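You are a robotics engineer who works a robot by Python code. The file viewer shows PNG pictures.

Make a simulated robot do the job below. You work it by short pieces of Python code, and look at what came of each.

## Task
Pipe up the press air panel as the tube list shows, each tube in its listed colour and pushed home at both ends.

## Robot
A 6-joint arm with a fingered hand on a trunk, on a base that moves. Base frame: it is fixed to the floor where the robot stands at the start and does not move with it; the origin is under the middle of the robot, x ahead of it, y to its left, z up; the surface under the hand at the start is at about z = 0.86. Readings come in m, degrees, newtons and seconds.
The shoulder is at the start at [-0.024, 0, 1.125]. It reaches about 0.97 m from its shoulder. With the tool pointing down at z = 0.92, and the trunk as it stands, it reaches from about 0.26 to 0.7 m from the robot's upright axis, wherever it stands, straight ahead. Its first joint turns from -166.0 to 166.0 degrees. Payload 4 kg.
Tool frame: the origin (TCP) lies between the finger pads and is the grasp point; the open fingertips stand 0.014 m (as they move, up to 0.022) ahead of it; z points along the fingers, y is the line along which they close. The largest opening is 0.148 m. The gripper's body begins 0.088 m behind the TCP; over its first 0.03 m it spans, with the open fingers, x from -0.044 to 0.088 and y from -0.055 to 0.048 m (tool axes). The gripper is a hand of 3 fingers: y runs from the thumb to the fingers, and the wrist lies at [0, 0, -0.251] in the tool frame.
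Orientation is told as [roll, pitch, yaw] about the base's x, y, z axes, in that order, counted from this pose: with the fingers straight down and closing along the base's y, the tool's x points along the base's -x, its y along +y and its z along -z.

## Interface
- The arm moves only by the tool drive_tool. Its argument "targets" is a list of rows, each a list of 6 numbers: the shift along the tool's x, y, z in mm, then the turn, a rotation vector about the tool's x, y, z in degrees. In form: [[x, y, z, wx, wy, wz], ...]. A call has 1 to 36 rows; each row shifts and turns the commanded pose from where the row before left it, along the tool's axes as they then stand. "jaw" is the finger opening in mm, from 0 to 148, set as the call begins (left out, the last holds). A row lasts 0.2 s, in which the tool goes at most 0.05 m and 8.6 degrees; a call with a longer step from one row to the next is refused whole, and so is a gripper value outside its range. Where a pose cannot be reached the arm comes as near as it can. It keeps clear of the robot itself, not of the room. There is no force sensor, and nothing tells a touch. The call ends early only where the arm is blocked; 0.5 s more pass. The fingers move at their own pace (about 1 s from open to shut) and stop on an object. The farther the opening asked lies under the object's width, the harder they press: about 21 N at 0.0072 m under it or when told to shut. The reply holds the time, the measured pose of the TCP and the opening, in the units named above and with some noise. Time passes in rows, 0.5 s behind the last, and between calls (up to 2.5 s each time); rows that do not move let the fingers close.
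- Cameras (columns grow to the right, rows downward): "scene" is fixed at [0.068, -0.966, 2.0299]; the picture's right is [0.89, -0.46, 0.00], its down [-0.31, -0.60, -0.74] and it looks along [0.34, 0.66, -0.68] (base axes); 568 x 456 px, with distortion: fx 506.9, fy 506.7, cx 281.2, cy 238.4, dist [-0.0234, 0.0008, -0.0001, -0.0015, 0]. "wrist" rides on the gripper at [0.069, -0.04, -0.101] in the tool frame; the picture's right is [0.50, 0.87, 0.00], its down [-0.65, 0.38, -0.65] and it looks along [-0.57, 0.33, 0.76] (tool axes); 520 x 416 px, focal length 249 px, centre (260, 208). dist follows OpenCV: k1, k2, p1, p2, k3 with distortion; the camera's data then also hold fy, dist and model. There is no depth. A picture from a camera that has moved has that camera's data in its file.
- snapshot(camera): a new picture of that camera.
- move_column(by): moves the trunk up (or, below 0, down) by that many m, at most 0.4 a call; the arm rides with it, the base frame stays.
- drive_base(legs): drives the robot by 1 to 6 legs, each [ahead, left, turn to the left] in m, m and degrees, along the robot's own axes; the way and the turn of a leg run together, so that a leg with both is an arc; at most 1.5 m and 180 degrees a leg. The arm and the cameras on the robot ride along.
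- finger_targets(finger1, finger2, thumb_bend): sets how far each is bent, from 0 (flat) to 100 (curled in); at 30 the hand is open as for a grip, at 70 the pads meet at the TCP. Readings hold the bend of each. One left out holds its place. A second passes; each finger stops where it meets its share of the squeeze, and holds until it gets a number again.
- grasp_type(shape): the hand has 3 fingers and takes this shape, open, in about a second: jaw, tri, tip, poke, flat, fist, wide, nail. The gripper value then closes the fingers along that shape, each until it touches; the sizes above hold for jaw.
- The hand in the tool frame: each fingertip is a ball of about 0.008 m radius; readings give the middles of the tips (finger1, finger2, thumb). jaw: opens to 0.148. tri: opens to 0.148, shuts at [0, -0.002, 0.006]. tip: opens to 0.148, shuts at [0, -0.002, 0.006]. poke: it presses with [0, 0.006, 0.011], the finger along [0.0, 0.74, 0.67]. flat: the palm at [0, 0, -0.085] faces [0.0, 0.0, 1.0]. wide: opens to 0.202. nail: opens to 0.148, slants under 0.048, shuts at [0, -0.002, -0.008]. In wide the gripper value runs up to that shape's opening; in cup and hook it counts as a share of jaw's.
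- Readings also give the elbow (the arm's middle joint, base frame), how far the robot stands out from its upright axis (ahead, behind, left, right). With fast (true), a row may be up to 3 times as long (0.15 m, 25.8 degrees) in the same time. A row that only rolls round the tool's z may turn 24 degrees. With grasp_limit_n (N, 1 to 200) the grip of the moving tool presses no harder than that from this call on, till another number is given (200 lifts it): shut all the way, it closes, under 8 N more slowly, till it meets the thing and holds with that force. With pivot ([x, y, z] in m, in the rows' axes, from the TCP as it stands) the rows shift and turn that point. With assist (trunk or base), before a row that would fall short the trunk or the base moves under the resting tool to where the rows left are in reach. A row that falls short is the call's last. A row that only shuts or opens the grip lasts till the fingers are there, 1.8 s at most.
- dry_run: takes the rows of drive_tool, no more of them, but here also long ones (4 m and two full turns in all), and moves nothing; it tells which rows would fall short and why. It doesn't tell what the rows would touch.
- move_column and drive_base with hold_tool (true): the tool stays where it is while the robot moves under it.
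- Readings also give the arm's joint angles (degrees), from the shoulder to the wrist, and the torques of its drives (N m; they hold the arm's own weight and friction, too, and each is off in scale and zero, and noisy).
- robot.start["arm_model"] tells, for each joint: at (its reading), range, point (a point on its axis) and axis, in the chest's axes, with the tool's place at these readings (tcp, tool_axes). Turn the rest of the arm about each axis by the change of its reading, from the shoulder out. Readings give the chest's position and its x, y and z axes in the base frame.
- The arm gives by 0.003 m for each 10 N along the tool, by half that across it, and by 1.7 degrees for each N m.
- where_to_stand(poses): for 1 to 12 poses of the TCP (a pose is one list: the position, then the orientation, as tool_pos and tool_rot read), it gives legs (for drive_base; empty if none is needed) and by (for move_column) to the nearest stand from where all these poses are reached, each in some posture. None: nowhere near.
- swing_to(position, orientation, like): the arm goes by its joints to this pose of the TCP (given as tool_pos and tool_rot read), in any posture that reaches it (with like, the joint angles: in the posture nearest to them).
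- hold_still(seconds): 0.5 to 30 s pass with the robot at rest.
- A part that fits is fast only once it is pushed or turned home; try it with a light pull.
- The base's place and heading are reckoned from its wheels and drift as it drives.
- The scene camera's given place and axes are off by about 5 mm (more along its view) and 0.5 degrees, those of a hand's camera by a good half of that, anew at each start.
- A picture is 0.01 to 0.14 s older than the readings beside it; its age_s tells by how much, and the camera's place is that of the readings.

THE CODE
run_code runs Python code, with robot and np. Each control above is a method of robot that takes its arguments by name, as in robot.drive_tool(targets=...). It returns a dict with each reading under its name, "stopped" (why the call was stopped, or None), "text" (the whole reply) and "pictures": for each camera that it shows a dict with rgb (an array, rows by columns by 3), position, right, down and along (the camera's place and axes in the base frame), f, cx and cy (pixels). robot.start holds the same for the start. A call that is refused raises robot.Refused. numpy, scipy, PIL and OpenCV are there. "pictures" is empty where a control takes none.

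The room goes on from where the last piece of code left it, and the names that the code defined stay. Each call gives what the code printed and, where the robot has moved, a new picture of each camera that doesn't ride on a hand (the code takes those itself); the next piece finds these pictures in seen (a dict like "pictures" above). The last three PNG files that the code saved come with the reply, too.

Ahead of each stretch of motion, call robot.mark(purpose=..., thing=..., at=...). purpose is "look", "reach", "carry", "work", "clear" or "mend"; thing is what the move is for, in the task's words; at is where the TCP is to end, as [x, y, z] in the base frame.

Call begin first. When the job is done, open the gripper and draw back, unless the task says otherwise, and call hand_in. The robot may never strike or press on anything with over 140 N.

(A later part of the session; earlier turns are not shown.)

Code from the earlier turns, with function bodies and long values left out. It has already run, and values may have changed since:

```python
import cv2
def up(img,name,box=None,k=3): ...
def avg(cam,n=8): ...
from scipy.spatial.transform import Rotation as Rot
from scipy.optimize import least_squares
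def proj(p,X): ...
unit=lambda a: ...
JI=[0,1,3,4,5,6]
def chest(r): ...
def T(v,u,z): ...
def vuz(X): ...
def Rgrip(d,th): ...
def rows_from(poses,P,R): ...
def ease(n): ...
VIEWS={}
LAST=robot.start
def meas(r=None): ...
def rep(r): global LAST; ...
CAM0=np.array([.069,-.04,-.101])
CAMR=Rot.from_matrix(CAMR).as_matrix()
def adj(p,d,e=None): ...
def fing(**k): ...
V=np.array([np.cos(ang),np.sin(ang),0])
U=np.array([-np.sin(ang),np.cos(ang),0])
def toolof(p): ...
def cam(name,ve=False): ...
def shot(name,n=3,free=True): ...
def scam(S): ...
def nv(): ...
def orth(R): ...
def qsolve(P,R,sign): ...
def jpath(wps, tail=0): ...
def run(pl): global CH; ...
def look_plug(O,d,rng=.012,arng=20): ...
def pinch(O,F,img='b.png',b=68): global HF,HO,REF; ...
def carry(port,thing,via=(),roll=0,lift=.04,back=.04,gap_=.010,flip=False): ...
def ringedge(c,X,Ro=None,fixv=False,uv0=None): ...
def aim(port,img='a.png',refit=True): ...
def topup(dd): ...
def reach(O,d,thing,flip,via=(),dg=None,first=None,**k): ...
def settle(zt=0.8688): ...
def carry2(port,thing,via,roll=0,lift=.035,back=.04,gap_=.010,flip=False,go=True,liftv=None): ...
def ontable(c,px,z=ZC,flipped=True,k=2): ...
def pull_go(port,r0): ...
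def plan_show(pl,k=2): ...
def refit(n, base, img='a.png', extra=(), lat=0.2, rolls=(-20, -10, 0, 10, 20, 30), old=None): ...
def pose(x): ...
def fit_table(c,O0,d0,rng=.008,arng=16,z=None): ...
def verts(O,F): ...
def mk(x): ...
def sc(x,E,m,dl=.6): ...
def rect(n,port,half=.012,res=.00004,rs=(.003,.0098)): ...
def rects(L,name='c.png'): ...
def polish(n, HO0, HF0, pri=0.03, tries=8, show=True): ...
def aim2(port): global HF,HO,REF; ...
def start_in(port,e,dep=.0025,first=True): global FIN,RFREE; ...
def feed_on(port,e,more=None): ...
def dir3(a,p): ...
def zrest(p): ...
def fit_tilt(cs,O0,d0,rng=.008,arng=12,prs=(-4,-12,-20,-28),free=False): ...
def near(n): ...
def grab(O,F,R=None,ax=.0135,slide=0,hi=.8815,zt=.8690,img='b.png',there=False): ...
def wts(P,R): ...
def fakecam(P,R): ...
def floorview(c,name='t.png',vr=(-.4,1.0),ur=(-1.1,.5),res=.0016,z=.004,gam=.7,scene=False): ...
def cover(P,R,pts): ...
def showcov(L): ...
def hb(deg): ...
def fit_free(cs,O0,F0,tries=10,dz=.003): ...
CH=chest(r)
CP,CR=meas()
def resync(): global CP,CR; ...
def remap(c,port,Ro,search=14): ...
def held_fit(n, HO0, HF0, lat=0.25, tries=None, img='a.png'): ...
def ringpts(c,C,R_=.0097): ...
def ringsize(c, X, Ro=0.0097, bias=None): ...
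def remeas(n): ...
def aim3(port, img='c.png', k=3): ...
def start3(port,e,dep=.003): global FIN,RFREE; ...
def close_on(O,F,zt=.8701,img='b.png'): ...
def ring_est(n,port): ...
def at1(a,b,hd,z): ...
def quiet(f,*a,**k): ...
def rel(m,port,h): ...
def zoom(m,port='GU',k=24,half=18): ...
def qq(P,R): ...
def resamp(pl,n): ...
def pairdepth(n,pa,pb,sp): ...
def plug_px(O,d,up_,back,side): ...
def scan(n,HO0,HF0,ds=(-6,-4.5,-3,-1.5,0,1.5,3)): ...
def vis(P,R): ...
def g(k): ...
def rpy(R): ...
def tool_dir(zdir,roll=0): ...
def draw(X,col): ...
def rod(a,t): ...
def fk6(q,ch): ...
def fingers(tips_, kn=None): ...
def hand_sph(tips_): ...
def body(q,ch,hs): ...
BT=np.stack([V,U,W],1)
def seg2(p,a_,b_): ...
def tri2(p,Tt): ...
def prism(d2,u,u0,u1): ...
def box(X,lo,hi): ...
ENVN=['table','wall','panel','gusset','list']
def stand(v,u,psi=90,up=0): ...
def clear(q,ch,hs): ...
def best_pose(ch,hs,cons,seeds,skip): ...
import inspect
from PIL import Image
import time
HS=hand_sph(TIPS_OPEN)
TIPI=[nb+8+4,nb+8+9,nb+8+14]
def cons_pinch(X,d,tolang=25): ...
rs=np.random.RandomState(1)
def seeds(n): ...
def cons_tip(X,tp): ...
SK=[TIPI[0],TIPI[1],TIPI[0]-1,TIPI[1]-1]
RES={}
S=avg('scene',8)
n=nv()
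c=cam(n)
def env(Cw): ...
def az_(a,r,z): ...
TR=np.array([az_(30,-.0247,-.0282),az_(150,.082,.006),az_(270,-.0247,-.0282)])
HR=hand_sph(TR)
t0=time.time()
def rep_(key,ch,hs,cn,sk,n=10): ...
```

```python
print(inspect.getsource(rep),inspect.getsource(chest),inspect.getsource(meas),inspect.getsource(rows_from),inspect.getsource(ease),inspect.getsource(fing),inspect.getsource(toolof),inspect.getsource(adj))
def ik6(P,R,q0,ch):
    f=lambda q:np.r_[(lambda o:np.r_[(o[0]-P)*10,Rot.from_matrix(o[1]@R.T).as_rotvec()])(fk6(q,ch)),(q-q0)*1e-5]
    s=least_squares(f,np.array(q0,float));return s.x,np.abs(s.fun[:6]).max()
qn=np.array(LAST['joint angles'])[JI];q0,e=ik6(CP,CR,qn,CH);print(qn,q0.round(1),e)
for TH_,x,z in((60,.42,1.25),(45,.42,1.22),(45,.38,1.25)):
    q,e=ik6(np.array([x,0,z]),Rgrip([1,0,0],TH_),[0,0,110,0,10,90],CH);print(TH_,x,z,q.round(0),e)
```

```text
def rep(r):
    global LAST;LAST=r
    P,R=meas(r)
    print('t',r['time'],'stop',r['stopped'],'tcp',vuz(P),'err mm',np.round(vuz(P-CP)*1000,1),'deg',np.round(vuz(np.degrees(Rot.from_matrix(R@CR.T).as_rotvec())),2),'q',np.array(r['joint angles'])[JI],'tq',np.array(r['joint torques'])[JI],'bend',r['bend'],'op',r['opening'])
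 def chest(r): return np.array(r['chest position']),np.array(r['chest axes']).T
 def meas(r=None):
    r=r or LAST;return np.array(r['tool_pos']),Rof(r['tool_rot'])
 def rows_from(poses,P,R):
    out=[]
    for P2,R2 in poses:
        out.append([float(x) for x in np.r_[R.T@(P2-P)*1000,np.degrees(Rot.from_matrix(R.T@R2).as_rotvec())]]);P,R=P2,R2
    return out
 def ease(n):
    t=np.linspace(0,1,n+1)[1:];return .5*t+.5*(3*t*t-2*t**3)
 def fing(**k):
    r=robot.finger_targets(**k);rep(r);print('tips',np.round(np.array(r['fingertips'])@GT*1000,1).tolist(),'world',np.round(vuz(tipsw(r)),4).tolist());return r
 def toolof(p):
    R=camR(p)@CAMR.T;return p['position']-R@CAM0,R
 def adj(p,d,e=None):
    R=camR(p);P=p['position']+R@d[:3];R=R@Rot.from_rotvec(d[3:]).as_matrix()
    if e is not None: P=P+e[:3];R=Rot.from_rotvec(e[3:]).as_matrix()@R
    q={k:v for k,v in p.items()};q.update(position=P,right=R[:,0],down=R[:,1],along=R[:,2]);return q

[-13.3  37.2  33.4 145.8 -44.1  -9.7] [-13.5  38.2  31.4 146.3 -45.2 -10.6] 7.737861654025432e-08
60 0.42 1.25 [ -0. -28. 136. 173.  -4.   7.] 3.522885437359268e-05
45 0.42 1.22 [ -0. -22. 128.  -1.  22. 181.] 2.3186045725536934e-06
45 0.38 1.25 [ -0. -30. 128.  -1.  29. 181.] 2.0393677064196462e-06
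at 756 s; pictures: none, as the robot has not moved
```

```python
def qpath(Qs,ch,n=None,show=True,hs=None,skip=()):
    # joint way points -> tool poses (corners rounded, eased), with the clearances on the way
    Qs=np.array(Qs,float);L=[]
    for a,b in zip(Qs[:-1],Qs[1:]):
        F=[fk6(a+(b-a)*s,ch)[:2] for s in np.linspace(0,1,9)]
        L.append(max(1.,sum(max(np.linalg.norm(F[i+1][0]-F[i][0])/.036,np.degrees(Rot.from_matrix(F[i][1].T@F[i+1][1]).magnitude())/6.3) for i in range(8)),np.abs(b-a).max()/7))
    t=np.r_[0,np.cumsum(L)];n=n or int(np.ceil(t[-1]*1.2));QQ=[]
    for s in ease(n):
        x=s*t[-1];h=min(.8,x,t[-1]-x);xs=np.clip(x+np.linspace(-h,h,5),0,t[-1]);QQ.append([np.interp(xs,t,Qs[:,k]).mean() for k in range(6)])
    pl=[(lambda o:(o[0],orth(o[1])))(fk6(q,ch)) for q in QQ]
    if show:
        for q,(P,R) in list(zip(QQ,pl))[::2]+[(QQ[-1],pl[-1])]:
            D=clear(q,ch,hs or HS)[0].copy();D[list(skip),0]=1
            print(np.round(q).astype(int),np.round(vuz(P),3),'clear',dict(zip(ENVN,np.round(D.min(0)*1000).astype(int).tolist())))
        rw=np.array(rows_from(pl,CP,CR));print('rows',len(pl),'max step',np.linalg.norm(rw[:,:3],axis=1).max().round(1),np.linalg.norm(rw[:,3:],axis=1).max().round(1))
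    return pl,np.array(QQ)
QT=[4,-22,126,50,20,130]
pl,QQ=qpath([q0,[-9,8,66,120,-28,30],QT],CH)
print(robot.dry_run(targets=rows_from(pl,CP,CR))['text'][:600])
P,R=pl[-1];print(R[:,2],R@CAMR[:,2],P+R@CAM0)
```

```text
[-13  36  34 144 -44  -8] [ 0.791 -0.088  1.383] clear {'table': 339, 'wall': 210, 'panel': 59, 'gusset': 170, 'list': 260}
[-12  30  40 139 -41   0] [ 0.77  -0.105  1.421] clear {'table': 340, 'wall': 228, 'panel': 81, 'gusset': 188, 'list': 277}
[-11  23  48 133 -37   9] [ 0.74  -0.123  1.464] clear {'table': 340, 'wall': 256, 'panel': 116, 'gusset': 216, 'list': 305}
[-10  15  58 126 -32  20] [ 0.7   -0.136  1.507] clear {'table': 340, 'wall': 293, 'panel': 158, 'gusset': 254, 'list': 343}
[ -9   7  68 118 -27  33] [ 0.66  -0.143  1.536] clear {'table': 339, 'wall': 331, 'panel': 192, 'gusset': 285, 'list': 374}
[ -7   3  76 108 -20  47] [ 0.642 -0.144  1.532] clear {'table': 339, 'wall': 348, 'panel': 193, 'gusset': 284, 'list': 375}
[ -5  -1  85  98 -13  61] [ 0.624 -0.137  1.514] clear {'table': 338, 'wall': 366, 'panel': 186, 'gusset': 276, 'list': 370}
[-3 -6 93 88 -6 76] [ 0.602 -0.124  1.483] clear {'table': 338, 'wall': 390, 'panel': 171, 'gusset': 261, 'list': 360}
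[ -1 -10 102  78   0  89] [ 0.575 -0.108  1.441] clear {'table': 337, 'wall': 418, 'panel': 156, 'gusset': 243, 'list': 340}
[  0 -14 109  70   7 102] [ 0.544 -0.093  1.393] clear {'table': 337, 'wall': 452, 'panel': 153, 'gusset': 225, 'list': 325}
[  2 -17 116  62  12 113] [ 0.509 -0.079  1.345] clear {'table': 336, 'wall': 489, 'panel': 172, 'gusset': 222, 'list': 324}
[  3 -20 122  55  17 123] [ 0.475 -0.069  1.301] clear {'table': 336, 'wall': 524, 'panel': 204, 'gusset': 237, 'list': 334}
[  4 -22 126  50  20 130] [ 0.446 -0.062  1.268] clear {'table': 336, 'wall': 555, 'panel': 235, 'gusset': 260, 'list': 351}
[  4 -22 126  50  20 130] [ 0.446 -0.062  1.268] clear {'table': 336, 'wall': 555, 'panel': 235, 'gusset': 260, 'list': 351}
rows 25 max step 30.7 4.3
every row is in reach
fingertips at the last pose, as now bent (base frame): [[0.451, 0.015, 1.253], [0.444, 0.053, 1.257], [0.412, 0.026, 1.262]]
[ 0.8084  0.2043 -0.552 ] [ 0.3323  0.7096 -0.6213] [ 0.4014 -0.055   1.3485]
at 756 s; pictures: scene
```

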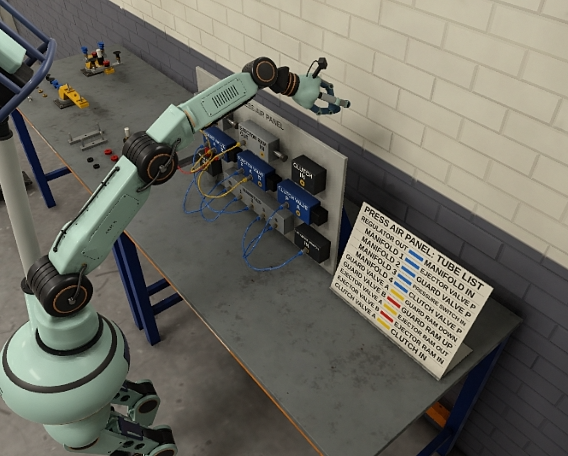

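```python
QT=[4,-22,126,50,15,75]
pl,QQ=qpath([q0,[-9,12,66,120,-28,15],QT],CH,show=False)
print(min(clear(q,CH,HS)[0].min() for q in QQ),len(pl),pl[-1][1]@CAMR[:,2])
robot.mark(purpose='reach',thing='red tube behind the panel',at=T(.75,-.11,.87).tolist())
r=run(pl)
print({k:r[k] for k in ('robot x, y, heading','stands out','trunk travel left (down, up)','chest position')})
PSI0=np.degrees(np.arctan2(V[1],V[0]))
def base_now(r=None):
    x,y,h=(r or LAST)['robot x, y, heading'];p=vuz(np.array([x,y,0]));return np.array([p[0],p[1],h-PSI0])
def leg(a,b):
    th=np.radians(b[2]-a[2]);c,s=np.cos(np.radians(a[2])),np.sin(np.radians(a[2]));d=np.array([[c,s],[-s,c]])@(np.array(b[:2])-a[:2])
    M=np.eye(2) if abs(th)<1e-6 else np.array([[np.sin(th),-(1-np.cos(th))],[1-np.cos(th),np.sin(th)]])/th
    return [*map(float,np.linalg.solve(M,d)),float(b[2]-a[2])]
B0=base_now();print(B0)
wp=[B0,np.array([-.11,-.70,0]),np.array([.27,-1.08,90]),np.array([.60,-1.08,90])]
legs=[leg(a,b) for a,b in zip(wp[:-1],wp[1:])];print(np.round(legs,3))
```

```text
0.05752547463543102 18 [ 0.2981  0.1686 -0.9395]
t 759.7 stop None tcp [ 0.4523 -0.0817  1.2788] err mm [ 0.2 -1.8  1. ] deg [-0.03 -0.27  0.17] q [  4.3 -21.8 125.8  51.9  15.1  73. ] tq [ 0.35 -4.7  -8.18  0.28 -0.39  0.07] bend [62.0, 62.0, 95.0] op 0.0263
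{'robot x, y, heading': [-0.0082, 0.0013, 0.3], 'stands out': [0.494, 0.278, 0.349, 0.26], 'trunk travel left (down, up)': [-0.275, 0.042], 'chest position': [-0.0619, -0.0024, 1.1295]}
[ -0.0077   0.003  -11.7931]
[[-0.03  -0.711 11.793]
 [-0.    -0.597 90.   ]
 [ 0.    -0.33   0.   ]]
at 760 s; pictures: scene
```

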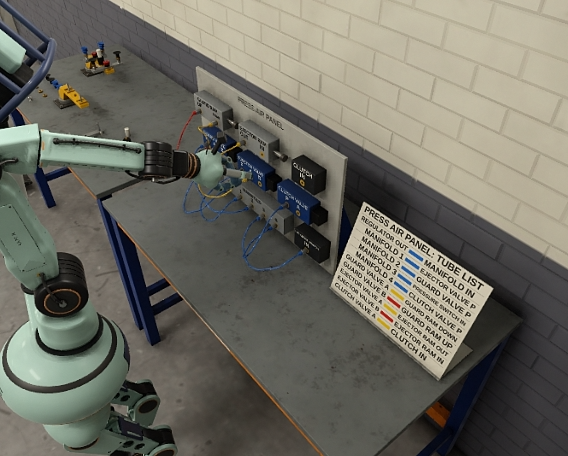

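```python
def after_base(r):
    global CH
    rep(r);CH=chest(r);resync();print('base',base_now(r).round(3),'out',r['stands out'],'trunk',r['trunk travel left (down, up)'])
t_=LAST['time']
r=robot.drive_base(legs=legs);print(r['text'][:300]);after_base(r)
n=nv();shot(n,5);c=cam(n);up((c['rgb'][::-1,::-1]/255)**.75*255,'w.png',None,2.4);print(n)
```

```text
time: 774.8
tool_pos: [0.6872, -0.501, 1.28]
tool_rot: [-47.6, 41.1, -127.0]
opening: 0.0262
shape: fingers
bend: [62.0, 62.0, 96.0]
fingertips: [[0.0189, 0.0112, 0.0058], [-0.0197, 0.011, 0.0058], [-0.0009, 0.0247, -0.0282]]
joint angles: [4.3, -21.8, 0.0, 125.7, 51.4, 15.2, 73.5]
joint torques: [-
t 774.8 stop None tcp [ 0.567  -0.6339  1.28  ] err mm [ 114.9 -554.     2.2] deg [  0.14  -0.21 102.81] q [  4.3 -21.8 125.7  51.4  15.2  73.5] tq [-0.05 -4.97 -8.14  0.19 -0.5   0.12] bend [62.0, 62.0, 96.0] op 0.0262
shift mm [ 114.93 -552.88    1.52] deg [  0.16  -0.17 102.88] rms 0.15
base [ 0.591 -1.1   90.907] out [0.494, 0.278, 0.35, 0.26] trunk [-0.275, 0.042]
W334
at 775 s; pictures: scene, w.png
```

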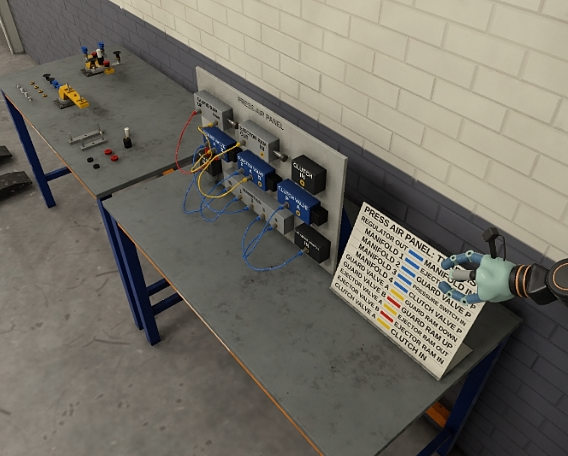

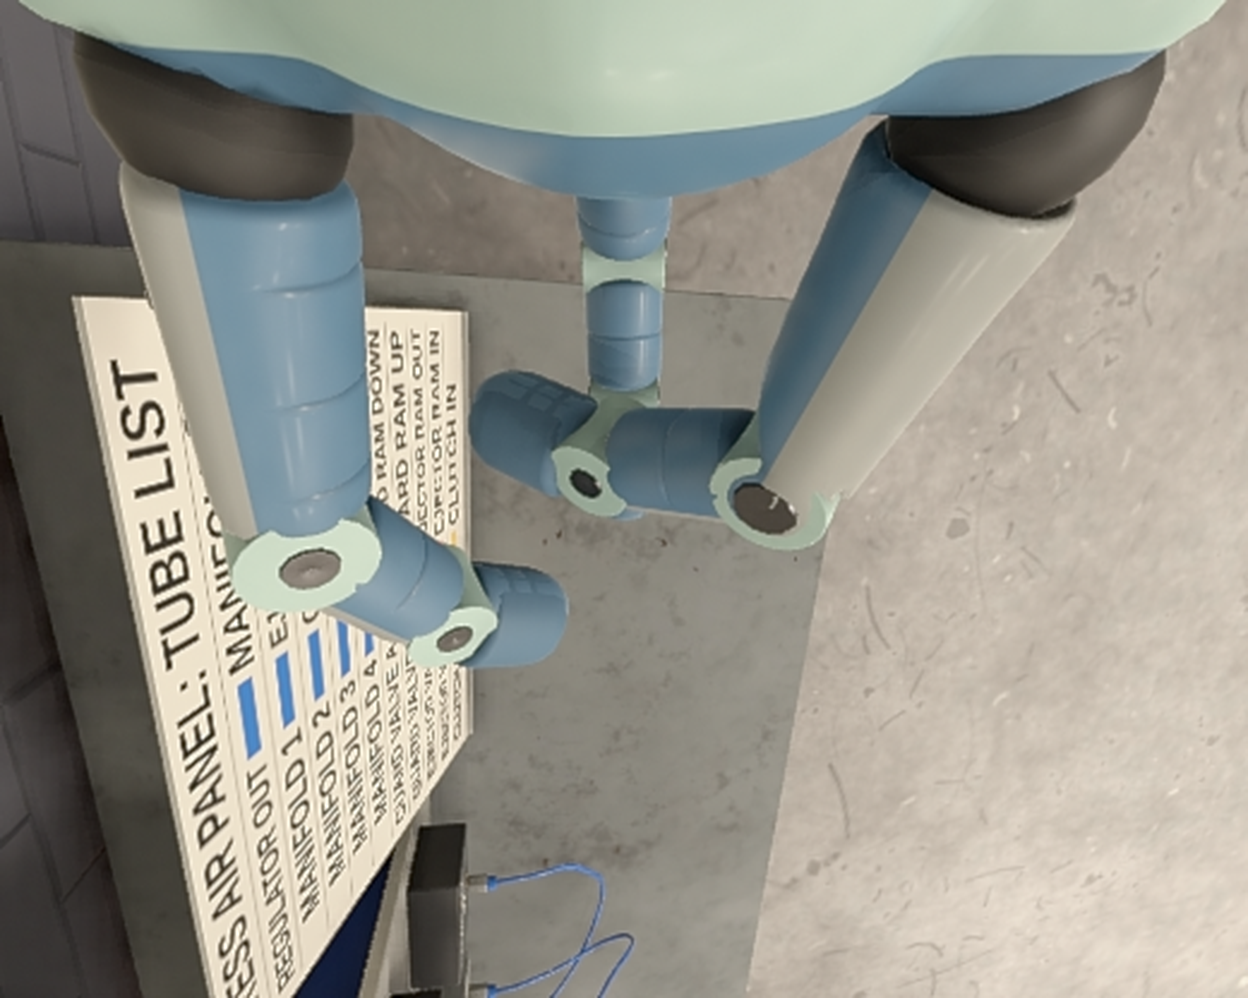

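```python
DR=np.zeros(3)   # drift: true = turn about (.75,-.7) + shift
def w2o(X,dr=None):
    # true table coordinates (v,u,z) -> base frame as the wheels reckon it
    dr=DR if dr is None else dr;X=np.atleast_2d(np.array(X,float)).copy();a=np.radians(-dr[2]);c0=np.array([.75,-.7])
    X[:,:2]=(X[:,:2]-c0-dr[:2])@np.array([[np.cos(a),np.sin(a)],[-np.sin(a),np.cos(a)]])+c0;return X@BT.T
def o2w(P,dr=None):
    dr=DR if dr is None else dr;X=np.atleast_2d(P)@BT;a=np.radians(dr[2]);c0=np.array([.75,-.7])
    X[:,:2]=(X[:,:2]-c0)@np.array([[np.cos(a),np.sin(a)],[-np.sin(a),np.cos(a)]])+c0+dr[:2];return X
def edges():
    return [[(.27,.59,.86),(.27,-.70,.86),(.995,-.70,.86),(.995,.59,.86)],[(.632,-.678,.865),(.745,-.678,1.152),(.745,-.248,1.152),(.632,-.248,.865),(.632,-.678,.865)],[(.787,-.678,.865),(.787,-.248,.865)],
     [(.70,-.219,.86),(.70,-.219,1.30),(.70,.51,1.30),(.70,.51,.86),(.70,-.219,.86)],[(.697,-.167,.86),(.857,-.167,.86),(.697,-.167,1.21)],[(.747,-.117,.868),(.75,.3,.864)],[(.798,-.035,.868),(.80,.4,.864)]]
def ovl(c,name='w.png',k=2.4,dr=None,gam=.7,box=None,E=None):
    im=cv2.resize(((np.asarray(c['rgb'],float)/255)**gam*255).astype(np.float32),None,fx=k,fy=k,interpolation=cv2.INTER_CUBIC).clip(0,255).astype(np.uint8).copy()
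    for e in (edges() if E is None else E):
        for a,b in zip(e[:-1],e[1:]):
            X=w2o(np.linspace(a,b,40),dr);ok=(X-c['position'])@c['along']>.02
            for p in (proj(c,X)[ok]+.5)*k:
                if np.abs(p).max()<1e4: cv2.circle(im,(int(p[0]),int(p[1])),1,(0,255,0),-1)
    im=Image.fromarray(im)
    if box: im=im.crop([int(b*k) for b in box])
    im.save(name)
ovl(c)
S=avg('scene',6);ovl(scam(S),'s.png',4,box=(300,130,568,456))
```

```text
at 775 s; pictures: w.png, s.png
```

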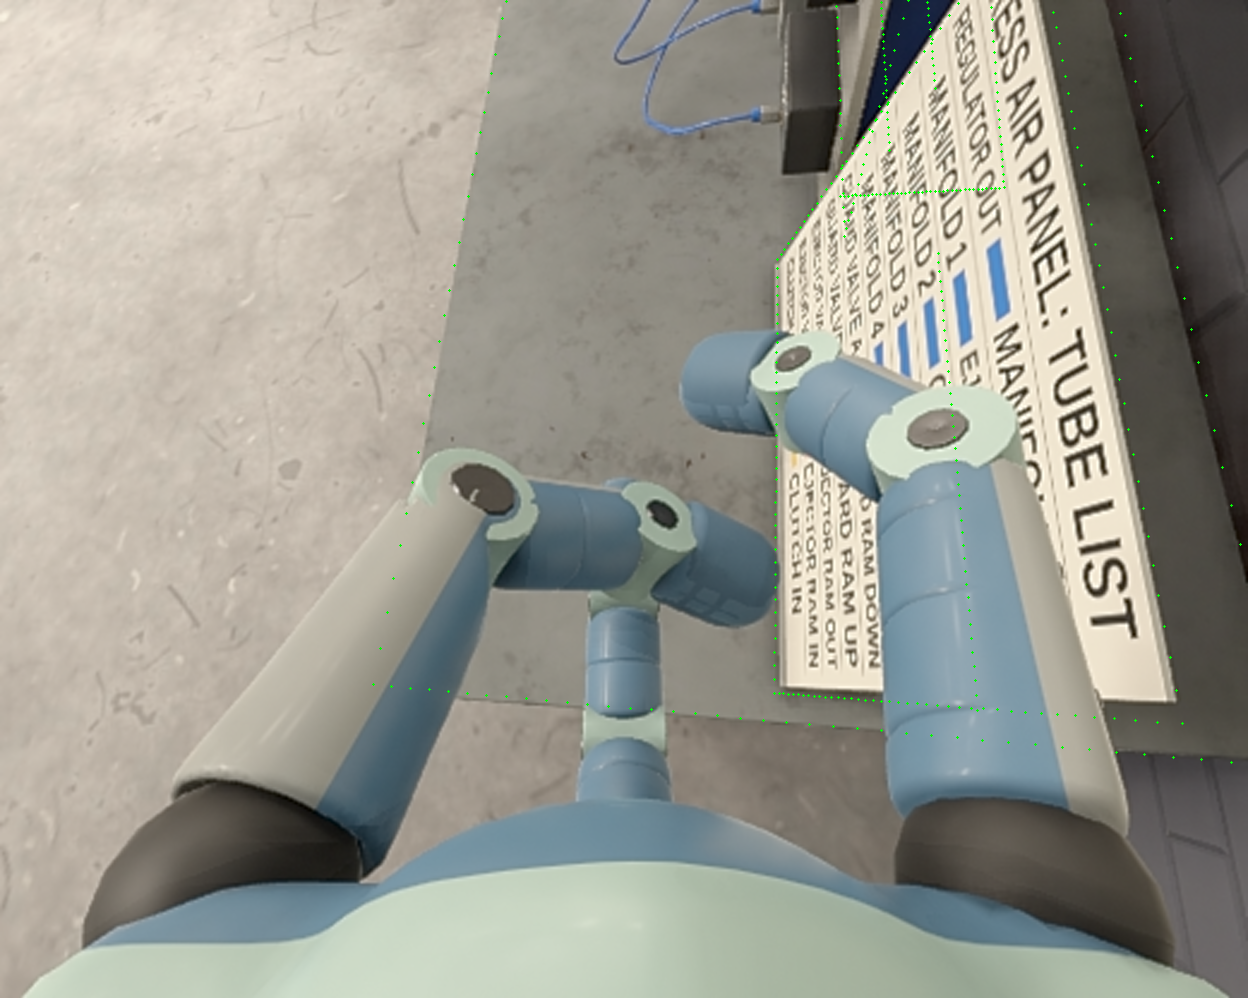

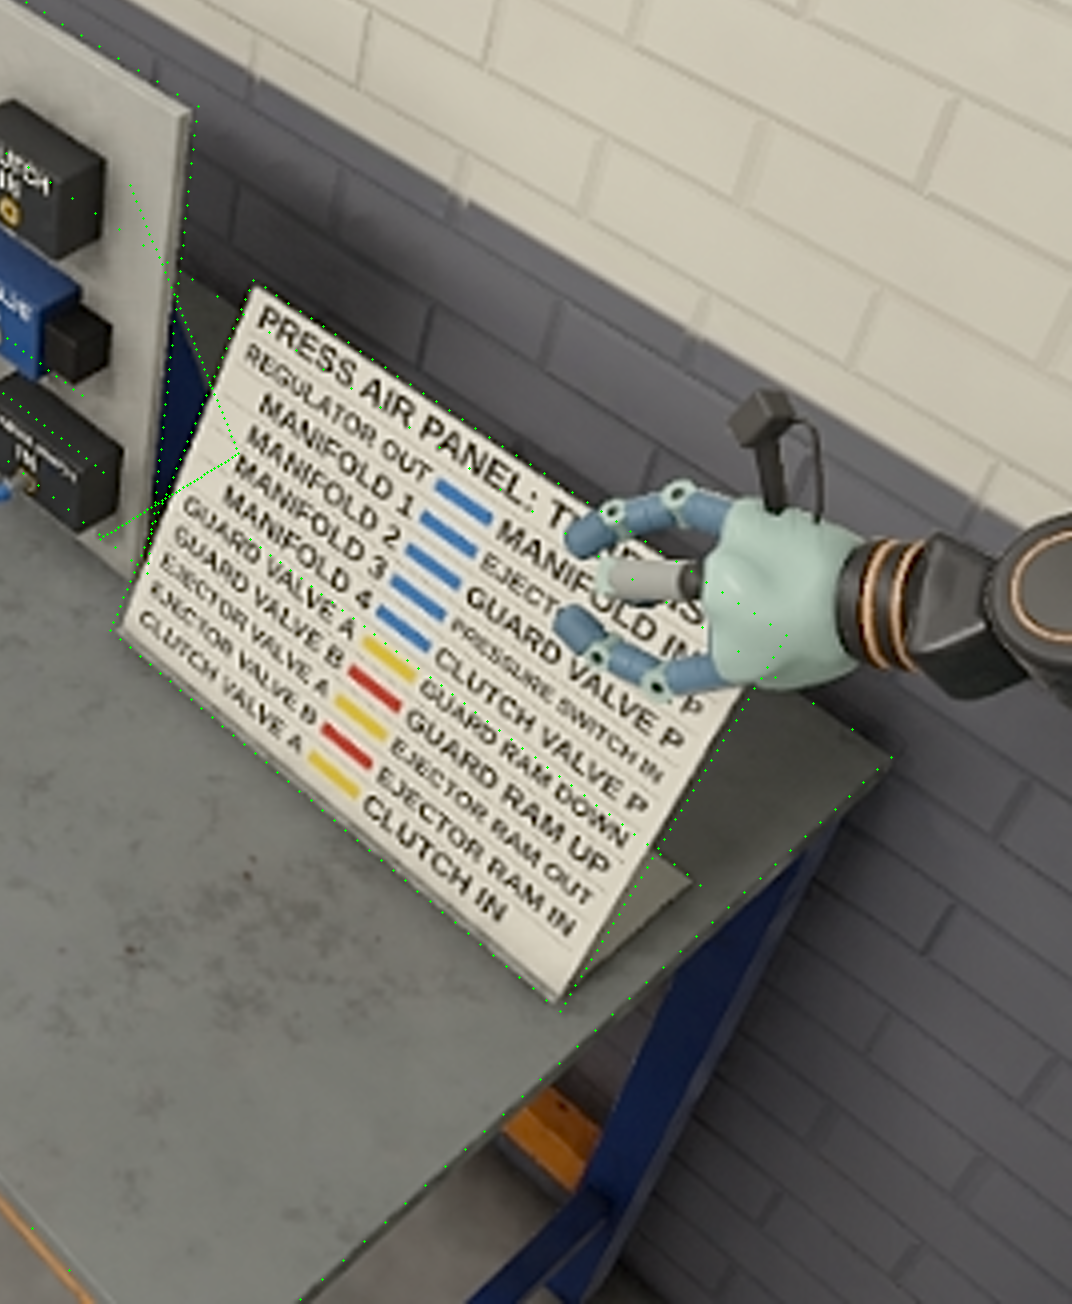

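```python
B=base_now();lg=leg(B,np.array([.725,-1.02,90]));print(lg)
t_=LAST['time'];w0=time.time();r=robot.drive_base(legs=[lg]);print('dt',r['time']-t_,'wall',time.time()-w0);print(r['text'][-500:]);after_base(r)
n=nv();shot(n,5);c=cam(n);ovl(c);print(n)
```

```text
[0.07849894978098729, -0.1348758083788199, -0.9069481115524951]
dt 2.400000000000091 wall 2.459507465362549
tips: [[0.0189, 0.0112, 0.0058], [-0.0197, 0.011, 0.0058], [-0.0009, 0.0247, -0.0282]]
joint angles: [4.3, -21.8, 0.0, 125.7, 51.4, 15.2, 73.5]
joint torques: [0.1, -4.97, -0.8, -8.3, 0.23, -0.5, 0.11]
elbow: [0.9329, -0.929, 1.4971]
trunk travel left (down, up): [-0.275, 0.042]
robot x, y, heading: [0.9241, -0.8481, 102.3]
stands out: [0.493, 0.278, 0.35, 0.26]
chest position: [0.935, -0.9011, 1.13]
chest axes: [[-0.2104, 0.9687, -0.1318], [-0.9772, -0.2123, -0.0002], [-0.0281, 0.1287, 0.9913]]
t 777.2 stop None tcp [ 0.7075 -0.5538  1.2793] err mm [140.4  78.9  -0. ] deg [-0.04 -0.09 -0.64] q [  4.3 -21.8 125.7  51.4  15.2  73.5] tq [ 0.1  -4.97 -8.3   0.23 -0.5   0.11] bend [62.0, 62.0, 95.0] op 0.0263
shift mm [140.24  78.61  -0.06] deg [-0.01 -0.01 -0.69] rms 0.17
base [ 0.726 -1.023 90.207] out [0.493, 0.278, 0.35, 0.26] trunk [-0.275, 0.042]
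W335
at 777 s; pictures: scene, w.png
```

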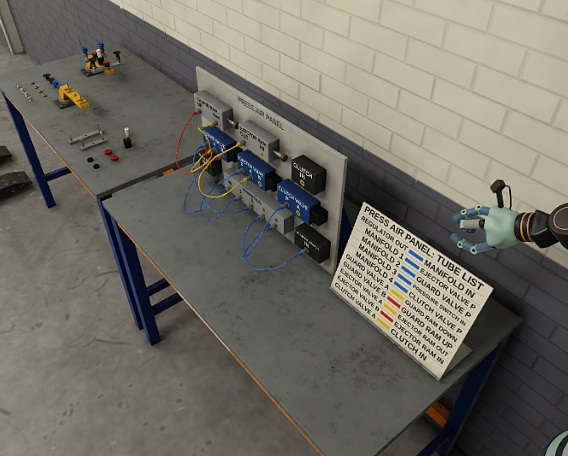

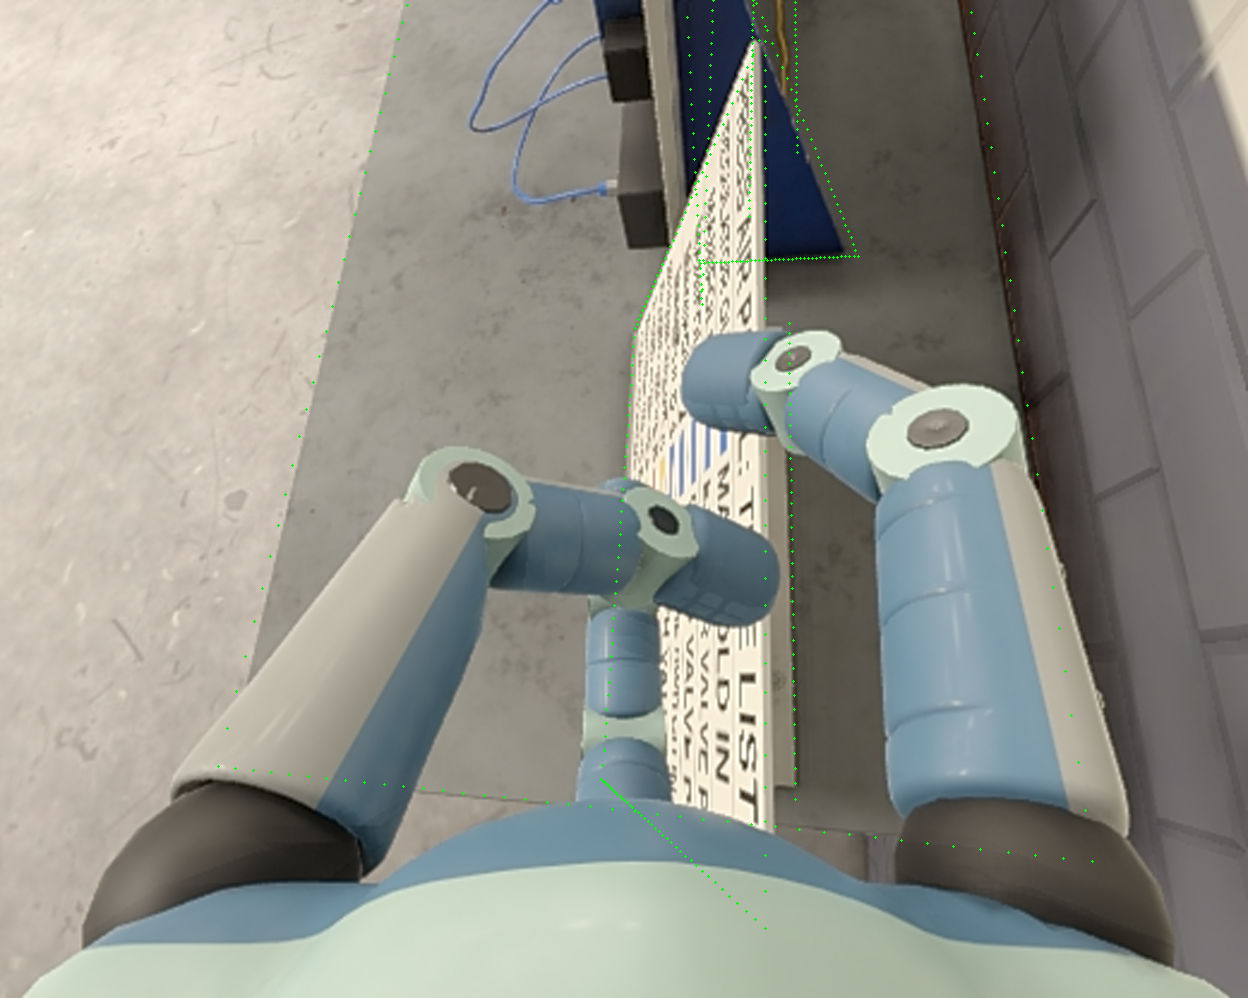

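```python
def ray(c,p):
    x=np.array([(p[0]-c['cx'])/c['f'],(p[1]-c['cy'])/c.get('fy',c['f'])])
    if 'dist' in c: x=cv2.undistortPoints(np.array([[p]],float),np.array([[c['f'],0,c['cx']],[0,c.get('fy',c['f']),c['cy']],[0,0,1]]),np.array(c['dist']))[0,0]
    return unit(x[0]*c['right']+x[1]*c['down']+c['along'])
def hitw(c,p,ax,val):
    a=o2w(c['position'])[0];b=o2w(c['position']+ray(c,p))[0];return a+(b-a)*(val-a[ax])/(b[ax]-a[ax])
shot('G1',10);c=cam('G1');up((c['rgb']/255)**.5*255,'a.png',(260,0,440,150),7)
S=avg('scene',8);up((S['rgb']/255)**.6*255,'b.png',(420,280,568,456),6)
```

```text
at 777 s; pictures: a.png, b.png
```

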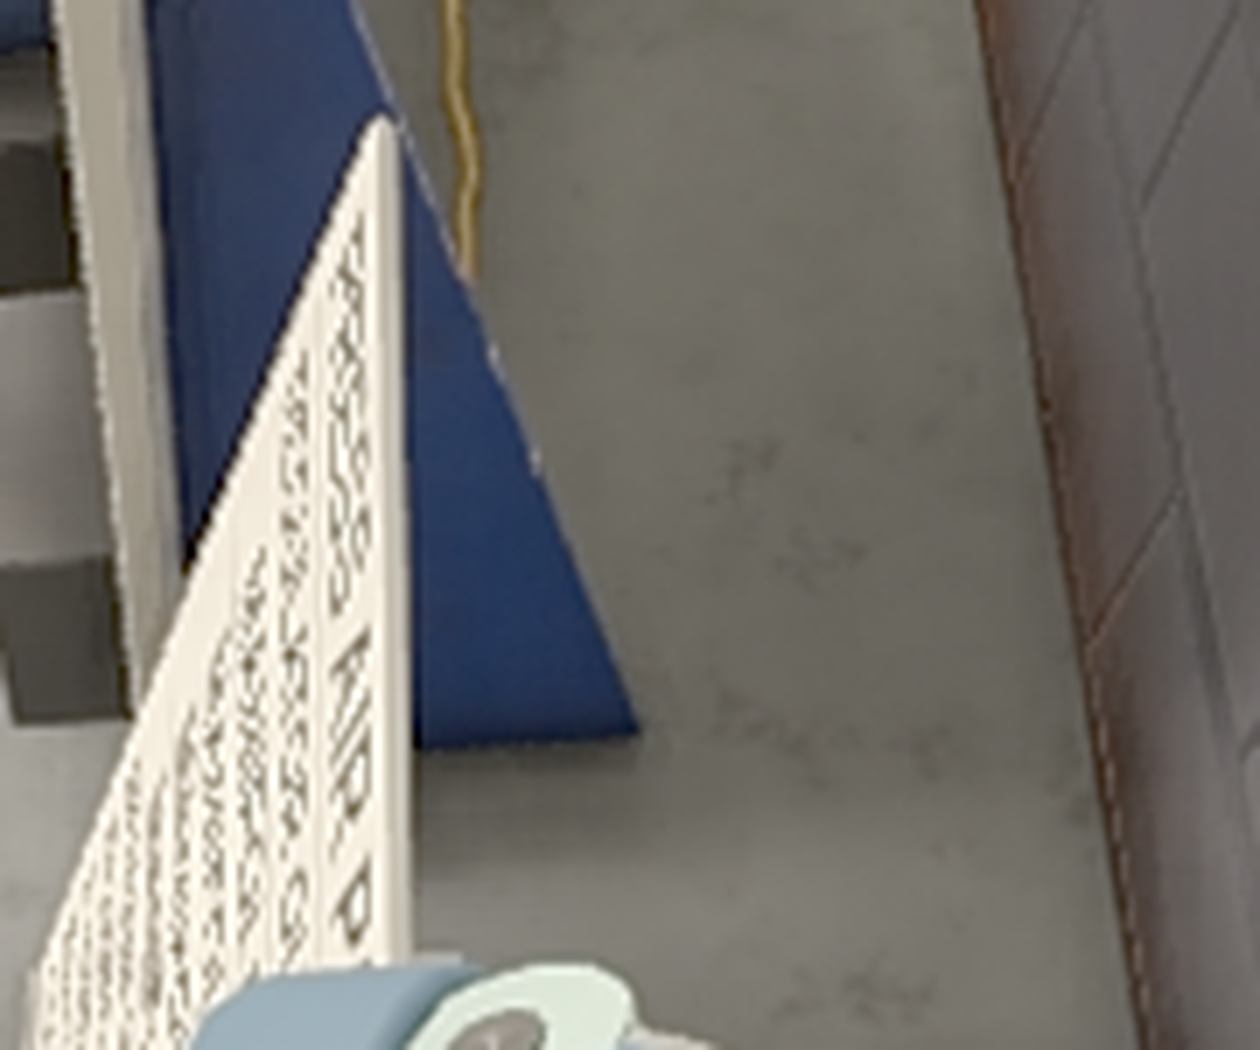

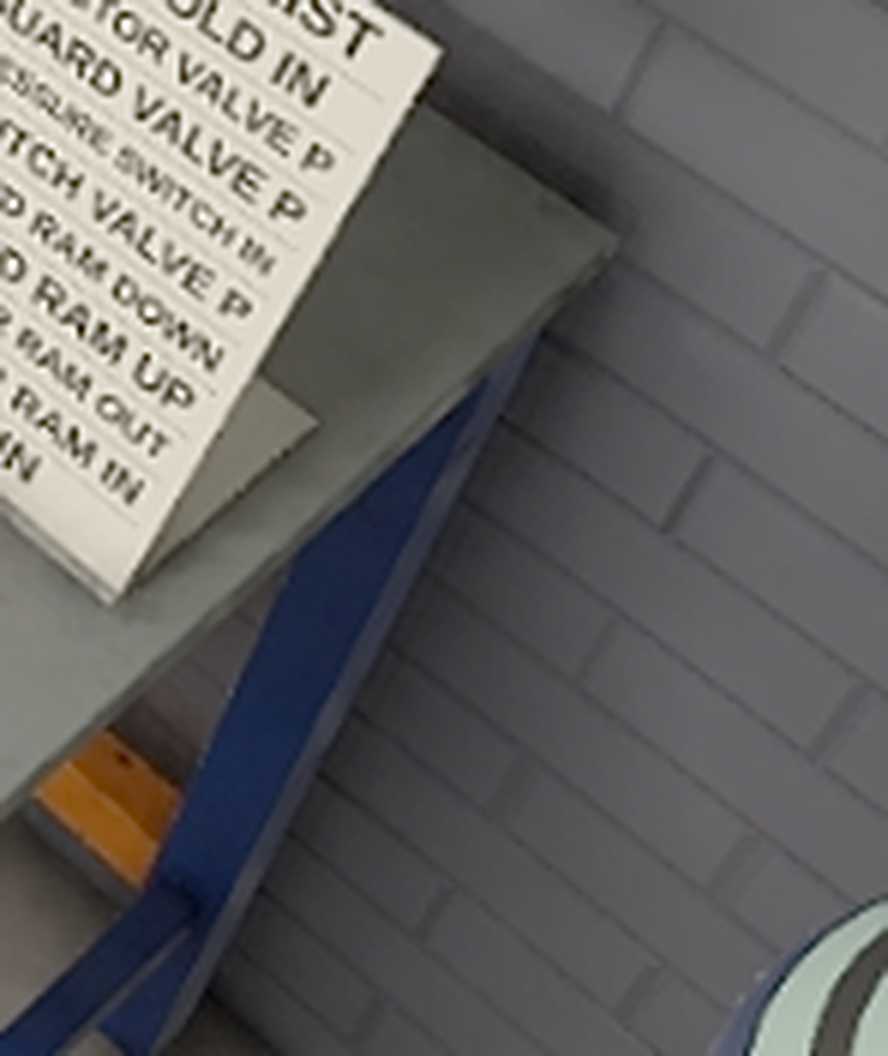

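```python
px=lambda x,y,o=(260,0),k=7:(o[0]+x/k-.5,o[1]+y/k-.5)
toe=hitw(c,px(640,733),2,.86);print('toe',toe.round(4),'foot',hitw(c,px(420,745),2,.86).round(4))
for p in((352,0),(470,283),(545,478)): print('edge',hitw(c,px(*p),1,toe[1]+.005).round(4))
print('back edge',hitw(c,px(972,0),2,.86).round(3),hitw(c,px(1137,1040),2,.86).round(3))
print('list top',hitw(c,px(402,130),2,1.152).round(3),hitw(c,px(413,950),2,1.152).round(3))
print('panel back edge',hitw(c,px(143,0),1,-.219).round(3),hitw(c,px(182,560),1,-.219).round(3),'corner',hitw(c,px(190,200),1,toe[1]).round(3))
print('yellow',[hitw(c,px(*p),2,.864).round(3) for p in((455,10),(470,160),(467,270))],hitw(c,px(497,360),2,.868).round(3),hitw(c,px(537,460),2,.868).round(3))
def tri(c1,p1,c2,p2):
    a,b=o2w(c1['position'])[0],o2w(c2['position'])[0];d1=o2w(c1['position']+ray(c1,p1))[0]-a;d2=o2w(c2['position']+ray(c2,p2))[0]-b
    s=np.linalg.lstsq(np.stack([d1,-d2],1),b-a,rcond=None)[0];return (a+s[0]*d1+b+s[1]*d2)/2,np.linalg.norm(a+s[0]*d1-b-s[1]*d2)
c1=cam('W334');up((c1['rgb']/255)**.5*255,'a.png',(400,0,520,300),4);up((c['rgb']/255)**.5*255,'b.png',(380,0,520,330),4)
```

```text
toe [ 0.8427 -0.1602  0.86  ] foot [ 0.7669 -0.1609  0.86  ]
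edge [ 0.7343 -0.1552  1.1065]
edge [ 0.7678 -0.1552  1.0332]
edge [ 0.796  -0.1552  0.9679]
back edge [0.981 0.182 0.86 ] [ 0.989 -0.286  0.86 ]
list top [ 0.743 -0.261  1.152] [ 0.745 -0.439  1.152]
panel back edge [ 0.692 -0.219  1.153] [ 0.692 -0.219  1.01 ] corner [ 0.695 -0.16   1.067]
yellow [array([0.781, 0.204, 0.864]), array([0.787, 0.118, 0.864]), array([0.785, 0.059, 0.864])] [0.795 0.007 0.868] [ 0.809 -0.043  0.868]
at 777 s; pictures: a.png, b.png
```

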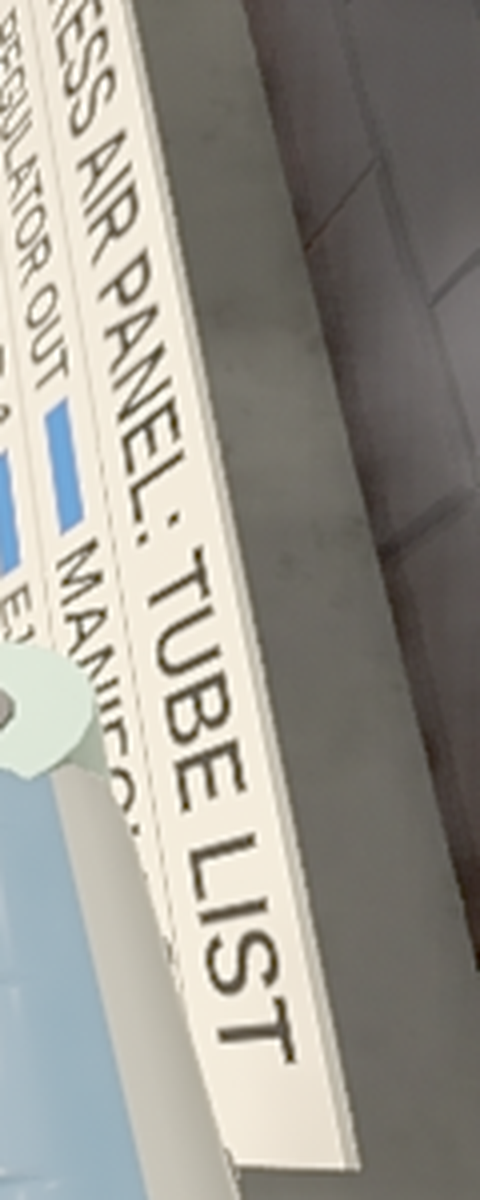

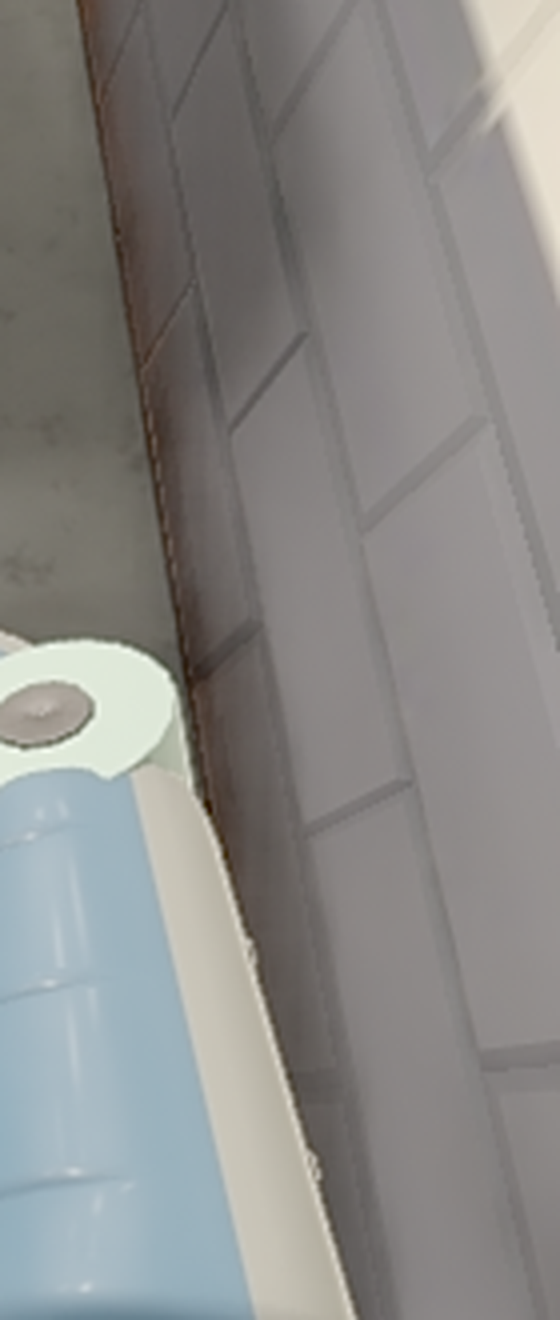

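```python
DR=np.array([0,-.003,-.9])
for a,b in(((380,160),(195,285)),((475,485),(260,622)),((433,303),(232,432))): print(tri(c1,px(*a,(400,0),4),c,px(*b,(380,0),4)))
print('toe',hitw(c,px(640,733),2,.86).round(4),[hitw(c,px(*p),1,-.159).round(3) for p in((352,0),(470,283),(545,478))],hitw(c,px(402,130),2,1.152).round(3),hitw(c,px(143,0),1,-.219).round(3))
WALL=1.012
def env(Cw):
    X=o2w(Cw);p=X[:,[0,2]]
    lst=np.minimum(prism(seg2(p,np.array((.632,.86)),np.array((.746,1.150)))-.004,X[:,1],-.675,-.25),prism(tri2(p,[(.64,.86),(.78,.86),(.73,1.11)]),X[:,1],-.48,-.445))
    return np.stack([box(X,(.27,-.70,.76),(.995,.59,.86)),WALL-X[:,0],box(X,(.688,-.219,.86),(.702,.51,1.30)),prism(tri2(p,[(.70,.86),(.853,.86),(.70,1.21)]),X[:,1],-.166,-.155),lst],1)
def standw(v,u,psi=90,up=0):
    p=vuz(w2o([v,u,0])[0]);return stand(p[0],p[1],psi-DR[2],up)
def seeds(n): return [[rs.uniform(0,15),rs.uniform(45,85),rs.uniform(15,80),q4,rs.uniform(20,70),np.clip(170-q4+rs.uniform(-40,40),-165,165)] for q4 in rs.uniform(10,130,n)]
t0=time.time()
for (v0,u0) in [(.80,-.83),(.80,-.88)]:
  for up_ in (0.04,0,-.07):
    ch=standw(v0,u0,90,up_)
    rep_((v0,u0,up_,'red rake'),ch,HR,cons_tip(w2o((.728,-.11,.870))[0],TR[1]),[TIPI[1],TIPI[1]-1],6)
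    rep_((v0,u0,up_,'red pinch'),ch,HS,cons_pinch(w2o((.747,-.107,.869))[0],U,60),SK,6)
    rep_((v0,u0,up_,'yel pinch'),ch,HS,cons_pinch(w2o((.798,-.025,.869))[0],U,30),SK,6)
```

```text
(array([ 1.0133, -0.1189,  0.9013]), np.float64(0.001971571542353752))
(array([ 1.0137, -0.3349,  0.9026]), np.float64(0.0006807801224031345))
(array([ 1.0161, -0.2228,  0.9047]), np.float64(0.00017742843217484955))
toe [ 0.8512 -0.1648  0.86  ] [array([ 0.743, -0.159,  1.107]), array([ 0.776, -0.159,  1.034]), array([ 0.805, -0.159,  0.968])] [ 0.75  -0.264  1.152] [ 0.7   -0.219  1.151]
(0.8, -0.83, 0.04, 'red rake') [(18.0, [8, 85, 12, 41, 60, 126])] [(36, 'panel')] 2
(0.8, -0.83, 0.04, 'red pinch') [(-10.8, [0, 75, 26, 14, 64, 146])] [(2, 'list'), (20, 'gusset'), (23, 'gusset')] 3
(0.8, -0.83, 0.04, 'yel pinch') [(18.6, [5, 70, 43, 39, 29, 117])] [(8, 'list'), (20, 'gusset'), (34, 'table'), (41, 'table')] 4
(0.8, -0.83, 0, 'red rake') [(18.0, [8, 74, 26, 37, 57, 136])] [(8, 'list'), (23, 'gusset'), (36, 'panel'), (41, 'table')] 4
(0.8, -0.83, 0, 'red pinch') [(-11.7, [0, 68, 32, 14, 64, 145])] [(2, 'list'), (20, 'gusset'), (23, 'gusset')] 5
(0.8, -0.83, 0, 'yel pinch') [(20.7, [6, 80, 12, 28, 56, 135])] [(8, 'list'), (29, 'table'), (41, 'table')] 6
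(0.8, -0.83, -0.07, 'red rake') [(18.0, [7, 62, 34, 38, 57, 126])] [(23, 'gusset'), (36, 'panel')] 7
(0.8, -0.83, -0.07, 'red pinch') [(-14.7, [2, 49, 100, 160, 62, 10])] [(28, 'gusset'), (34, 'gusset')] 8
(0.8, -0.83, -0.07, 'yel pinch') [(23.0, [5, 69, 18, 21, 58, 147])] [(2, 'list'), (29, 'table'), (41, 'table')] 10
(0.8, -0.88, 0.04, 'red rake') [(-2.8, [5, 84, 12, 39, 48, 116])] [(21, 'gusset'), (23, 'gusset')] 12
(0.8, -0.88, 0.04, 'red pinch') [(-17.9, [-2, 60, 76, 160, 19, 10])] [(24, 'gusset'), (28, 'gusset'), (34, 'gusset'), (37, 'gusset')] 13
(0.8, -0.88, 0.04, 'yel pinch') [(8.0, [7, 88, 12, 51, 36, 120])] [(21, 'gusset'), (29, 'table')] 15
(0.8, -0.88, 0, 'red rake') [(-0.0, [5, 80, 12, 38, 52, 116])] [(21, 'gusset'), (23, 'gusset')] 17
(0.8, -0.88, 0, 'red pinch') [(-28.8, [14, 95, 12, 96, 73, 60])] [(22, 'gusset'), (24, 'gusset')] 19
(0.8, -0.88, 0, 'yel pinch') [(12.8, [7, 83, 12, 42, 41, 125])] [(21, 'gusset'), (29, 'table'), (41, 'table')] 21
(0.8, -0.88, -0.07, 'red rake') [(1.9, [10, 76, 12, 54, 58, 114])] [(23, 'gusset')] 23
(0.8, -0.88, -0.07, 'red pinch') [(-17.9, [0, 45, 82, 132, 18, 44])] [(24, 'gusset'), (28, 'gusset'), (34, 'gusset'), (37, 'gusset')] 25
(0.8, -0.88, -0.07, 'yel pinch') [(15.6, [6, 75, 12, 30, 48, 140])] [(21, 'gusset'), (29, 'table'), (41, 'table')] 25
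at 777 s; pictures: none, as the robot has not moved
```

```python
WALL=1.014
B=base_now();g=vuz(w2o([.803,-.836,0])[0]);lg=leg(B,np.array([g[0],g[1],90.5]));print(lg)
t_=LAST['time'];r=robot.drive_base(legs=[lg]);print('dt',r['time']-t_,r['stopped']);print(r['text'][:200]);after_base(r)
n=nv();shot(n,6);c=cam(n);ovl(c);print(n)
```

```text
[0.19023553044748223, -0.08034172682467379, 0.29305188844750774]
dt 5.199999999999932 stopped in leg 1: the robot was blocked (the scanner: something stands in the base's way); the commanded pose is now the measured one
time: 782.4
tool_pos: [0.8221, -0.3083, 1.2797]
tool_rot: [-47.5, 41.1, -127.4]
opening: 0.0262
shape: fingers
bend: [62.0, 62.0, 96.0]
fingertips: [[0.0189, 0.0112, 0.0058], [-0.0197, 0.011, 0.0058],
t 782.4 stop stopped in leg 1: the robot was blocked (the scanner: something stands in the base's way); the commanded pose is now the measured one tcp [ 0.7393 -0.4737  1.2797] err mm [32.  80.4  0.4] deg [-0.03 -0.08  0.15] q [  4.3 -21.8 125.7  51.4  15.2  73.5] tq [ 0.01 -5.02 -8.26  0.27 -0.42  0.07] bend [62.0, 62.0, 96.0] op 0.0262
shift mm [33.18 81.46 -0.01] deg [ 0.01 -0.01  0.16] rms 0.12
base [ 0.762 -0.941 90.507] out [0.494, 0.278, 0.349, 0.26] trunk [-0.275, 0.042]
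W336
at 782 s; pictures: scene, w.png
```

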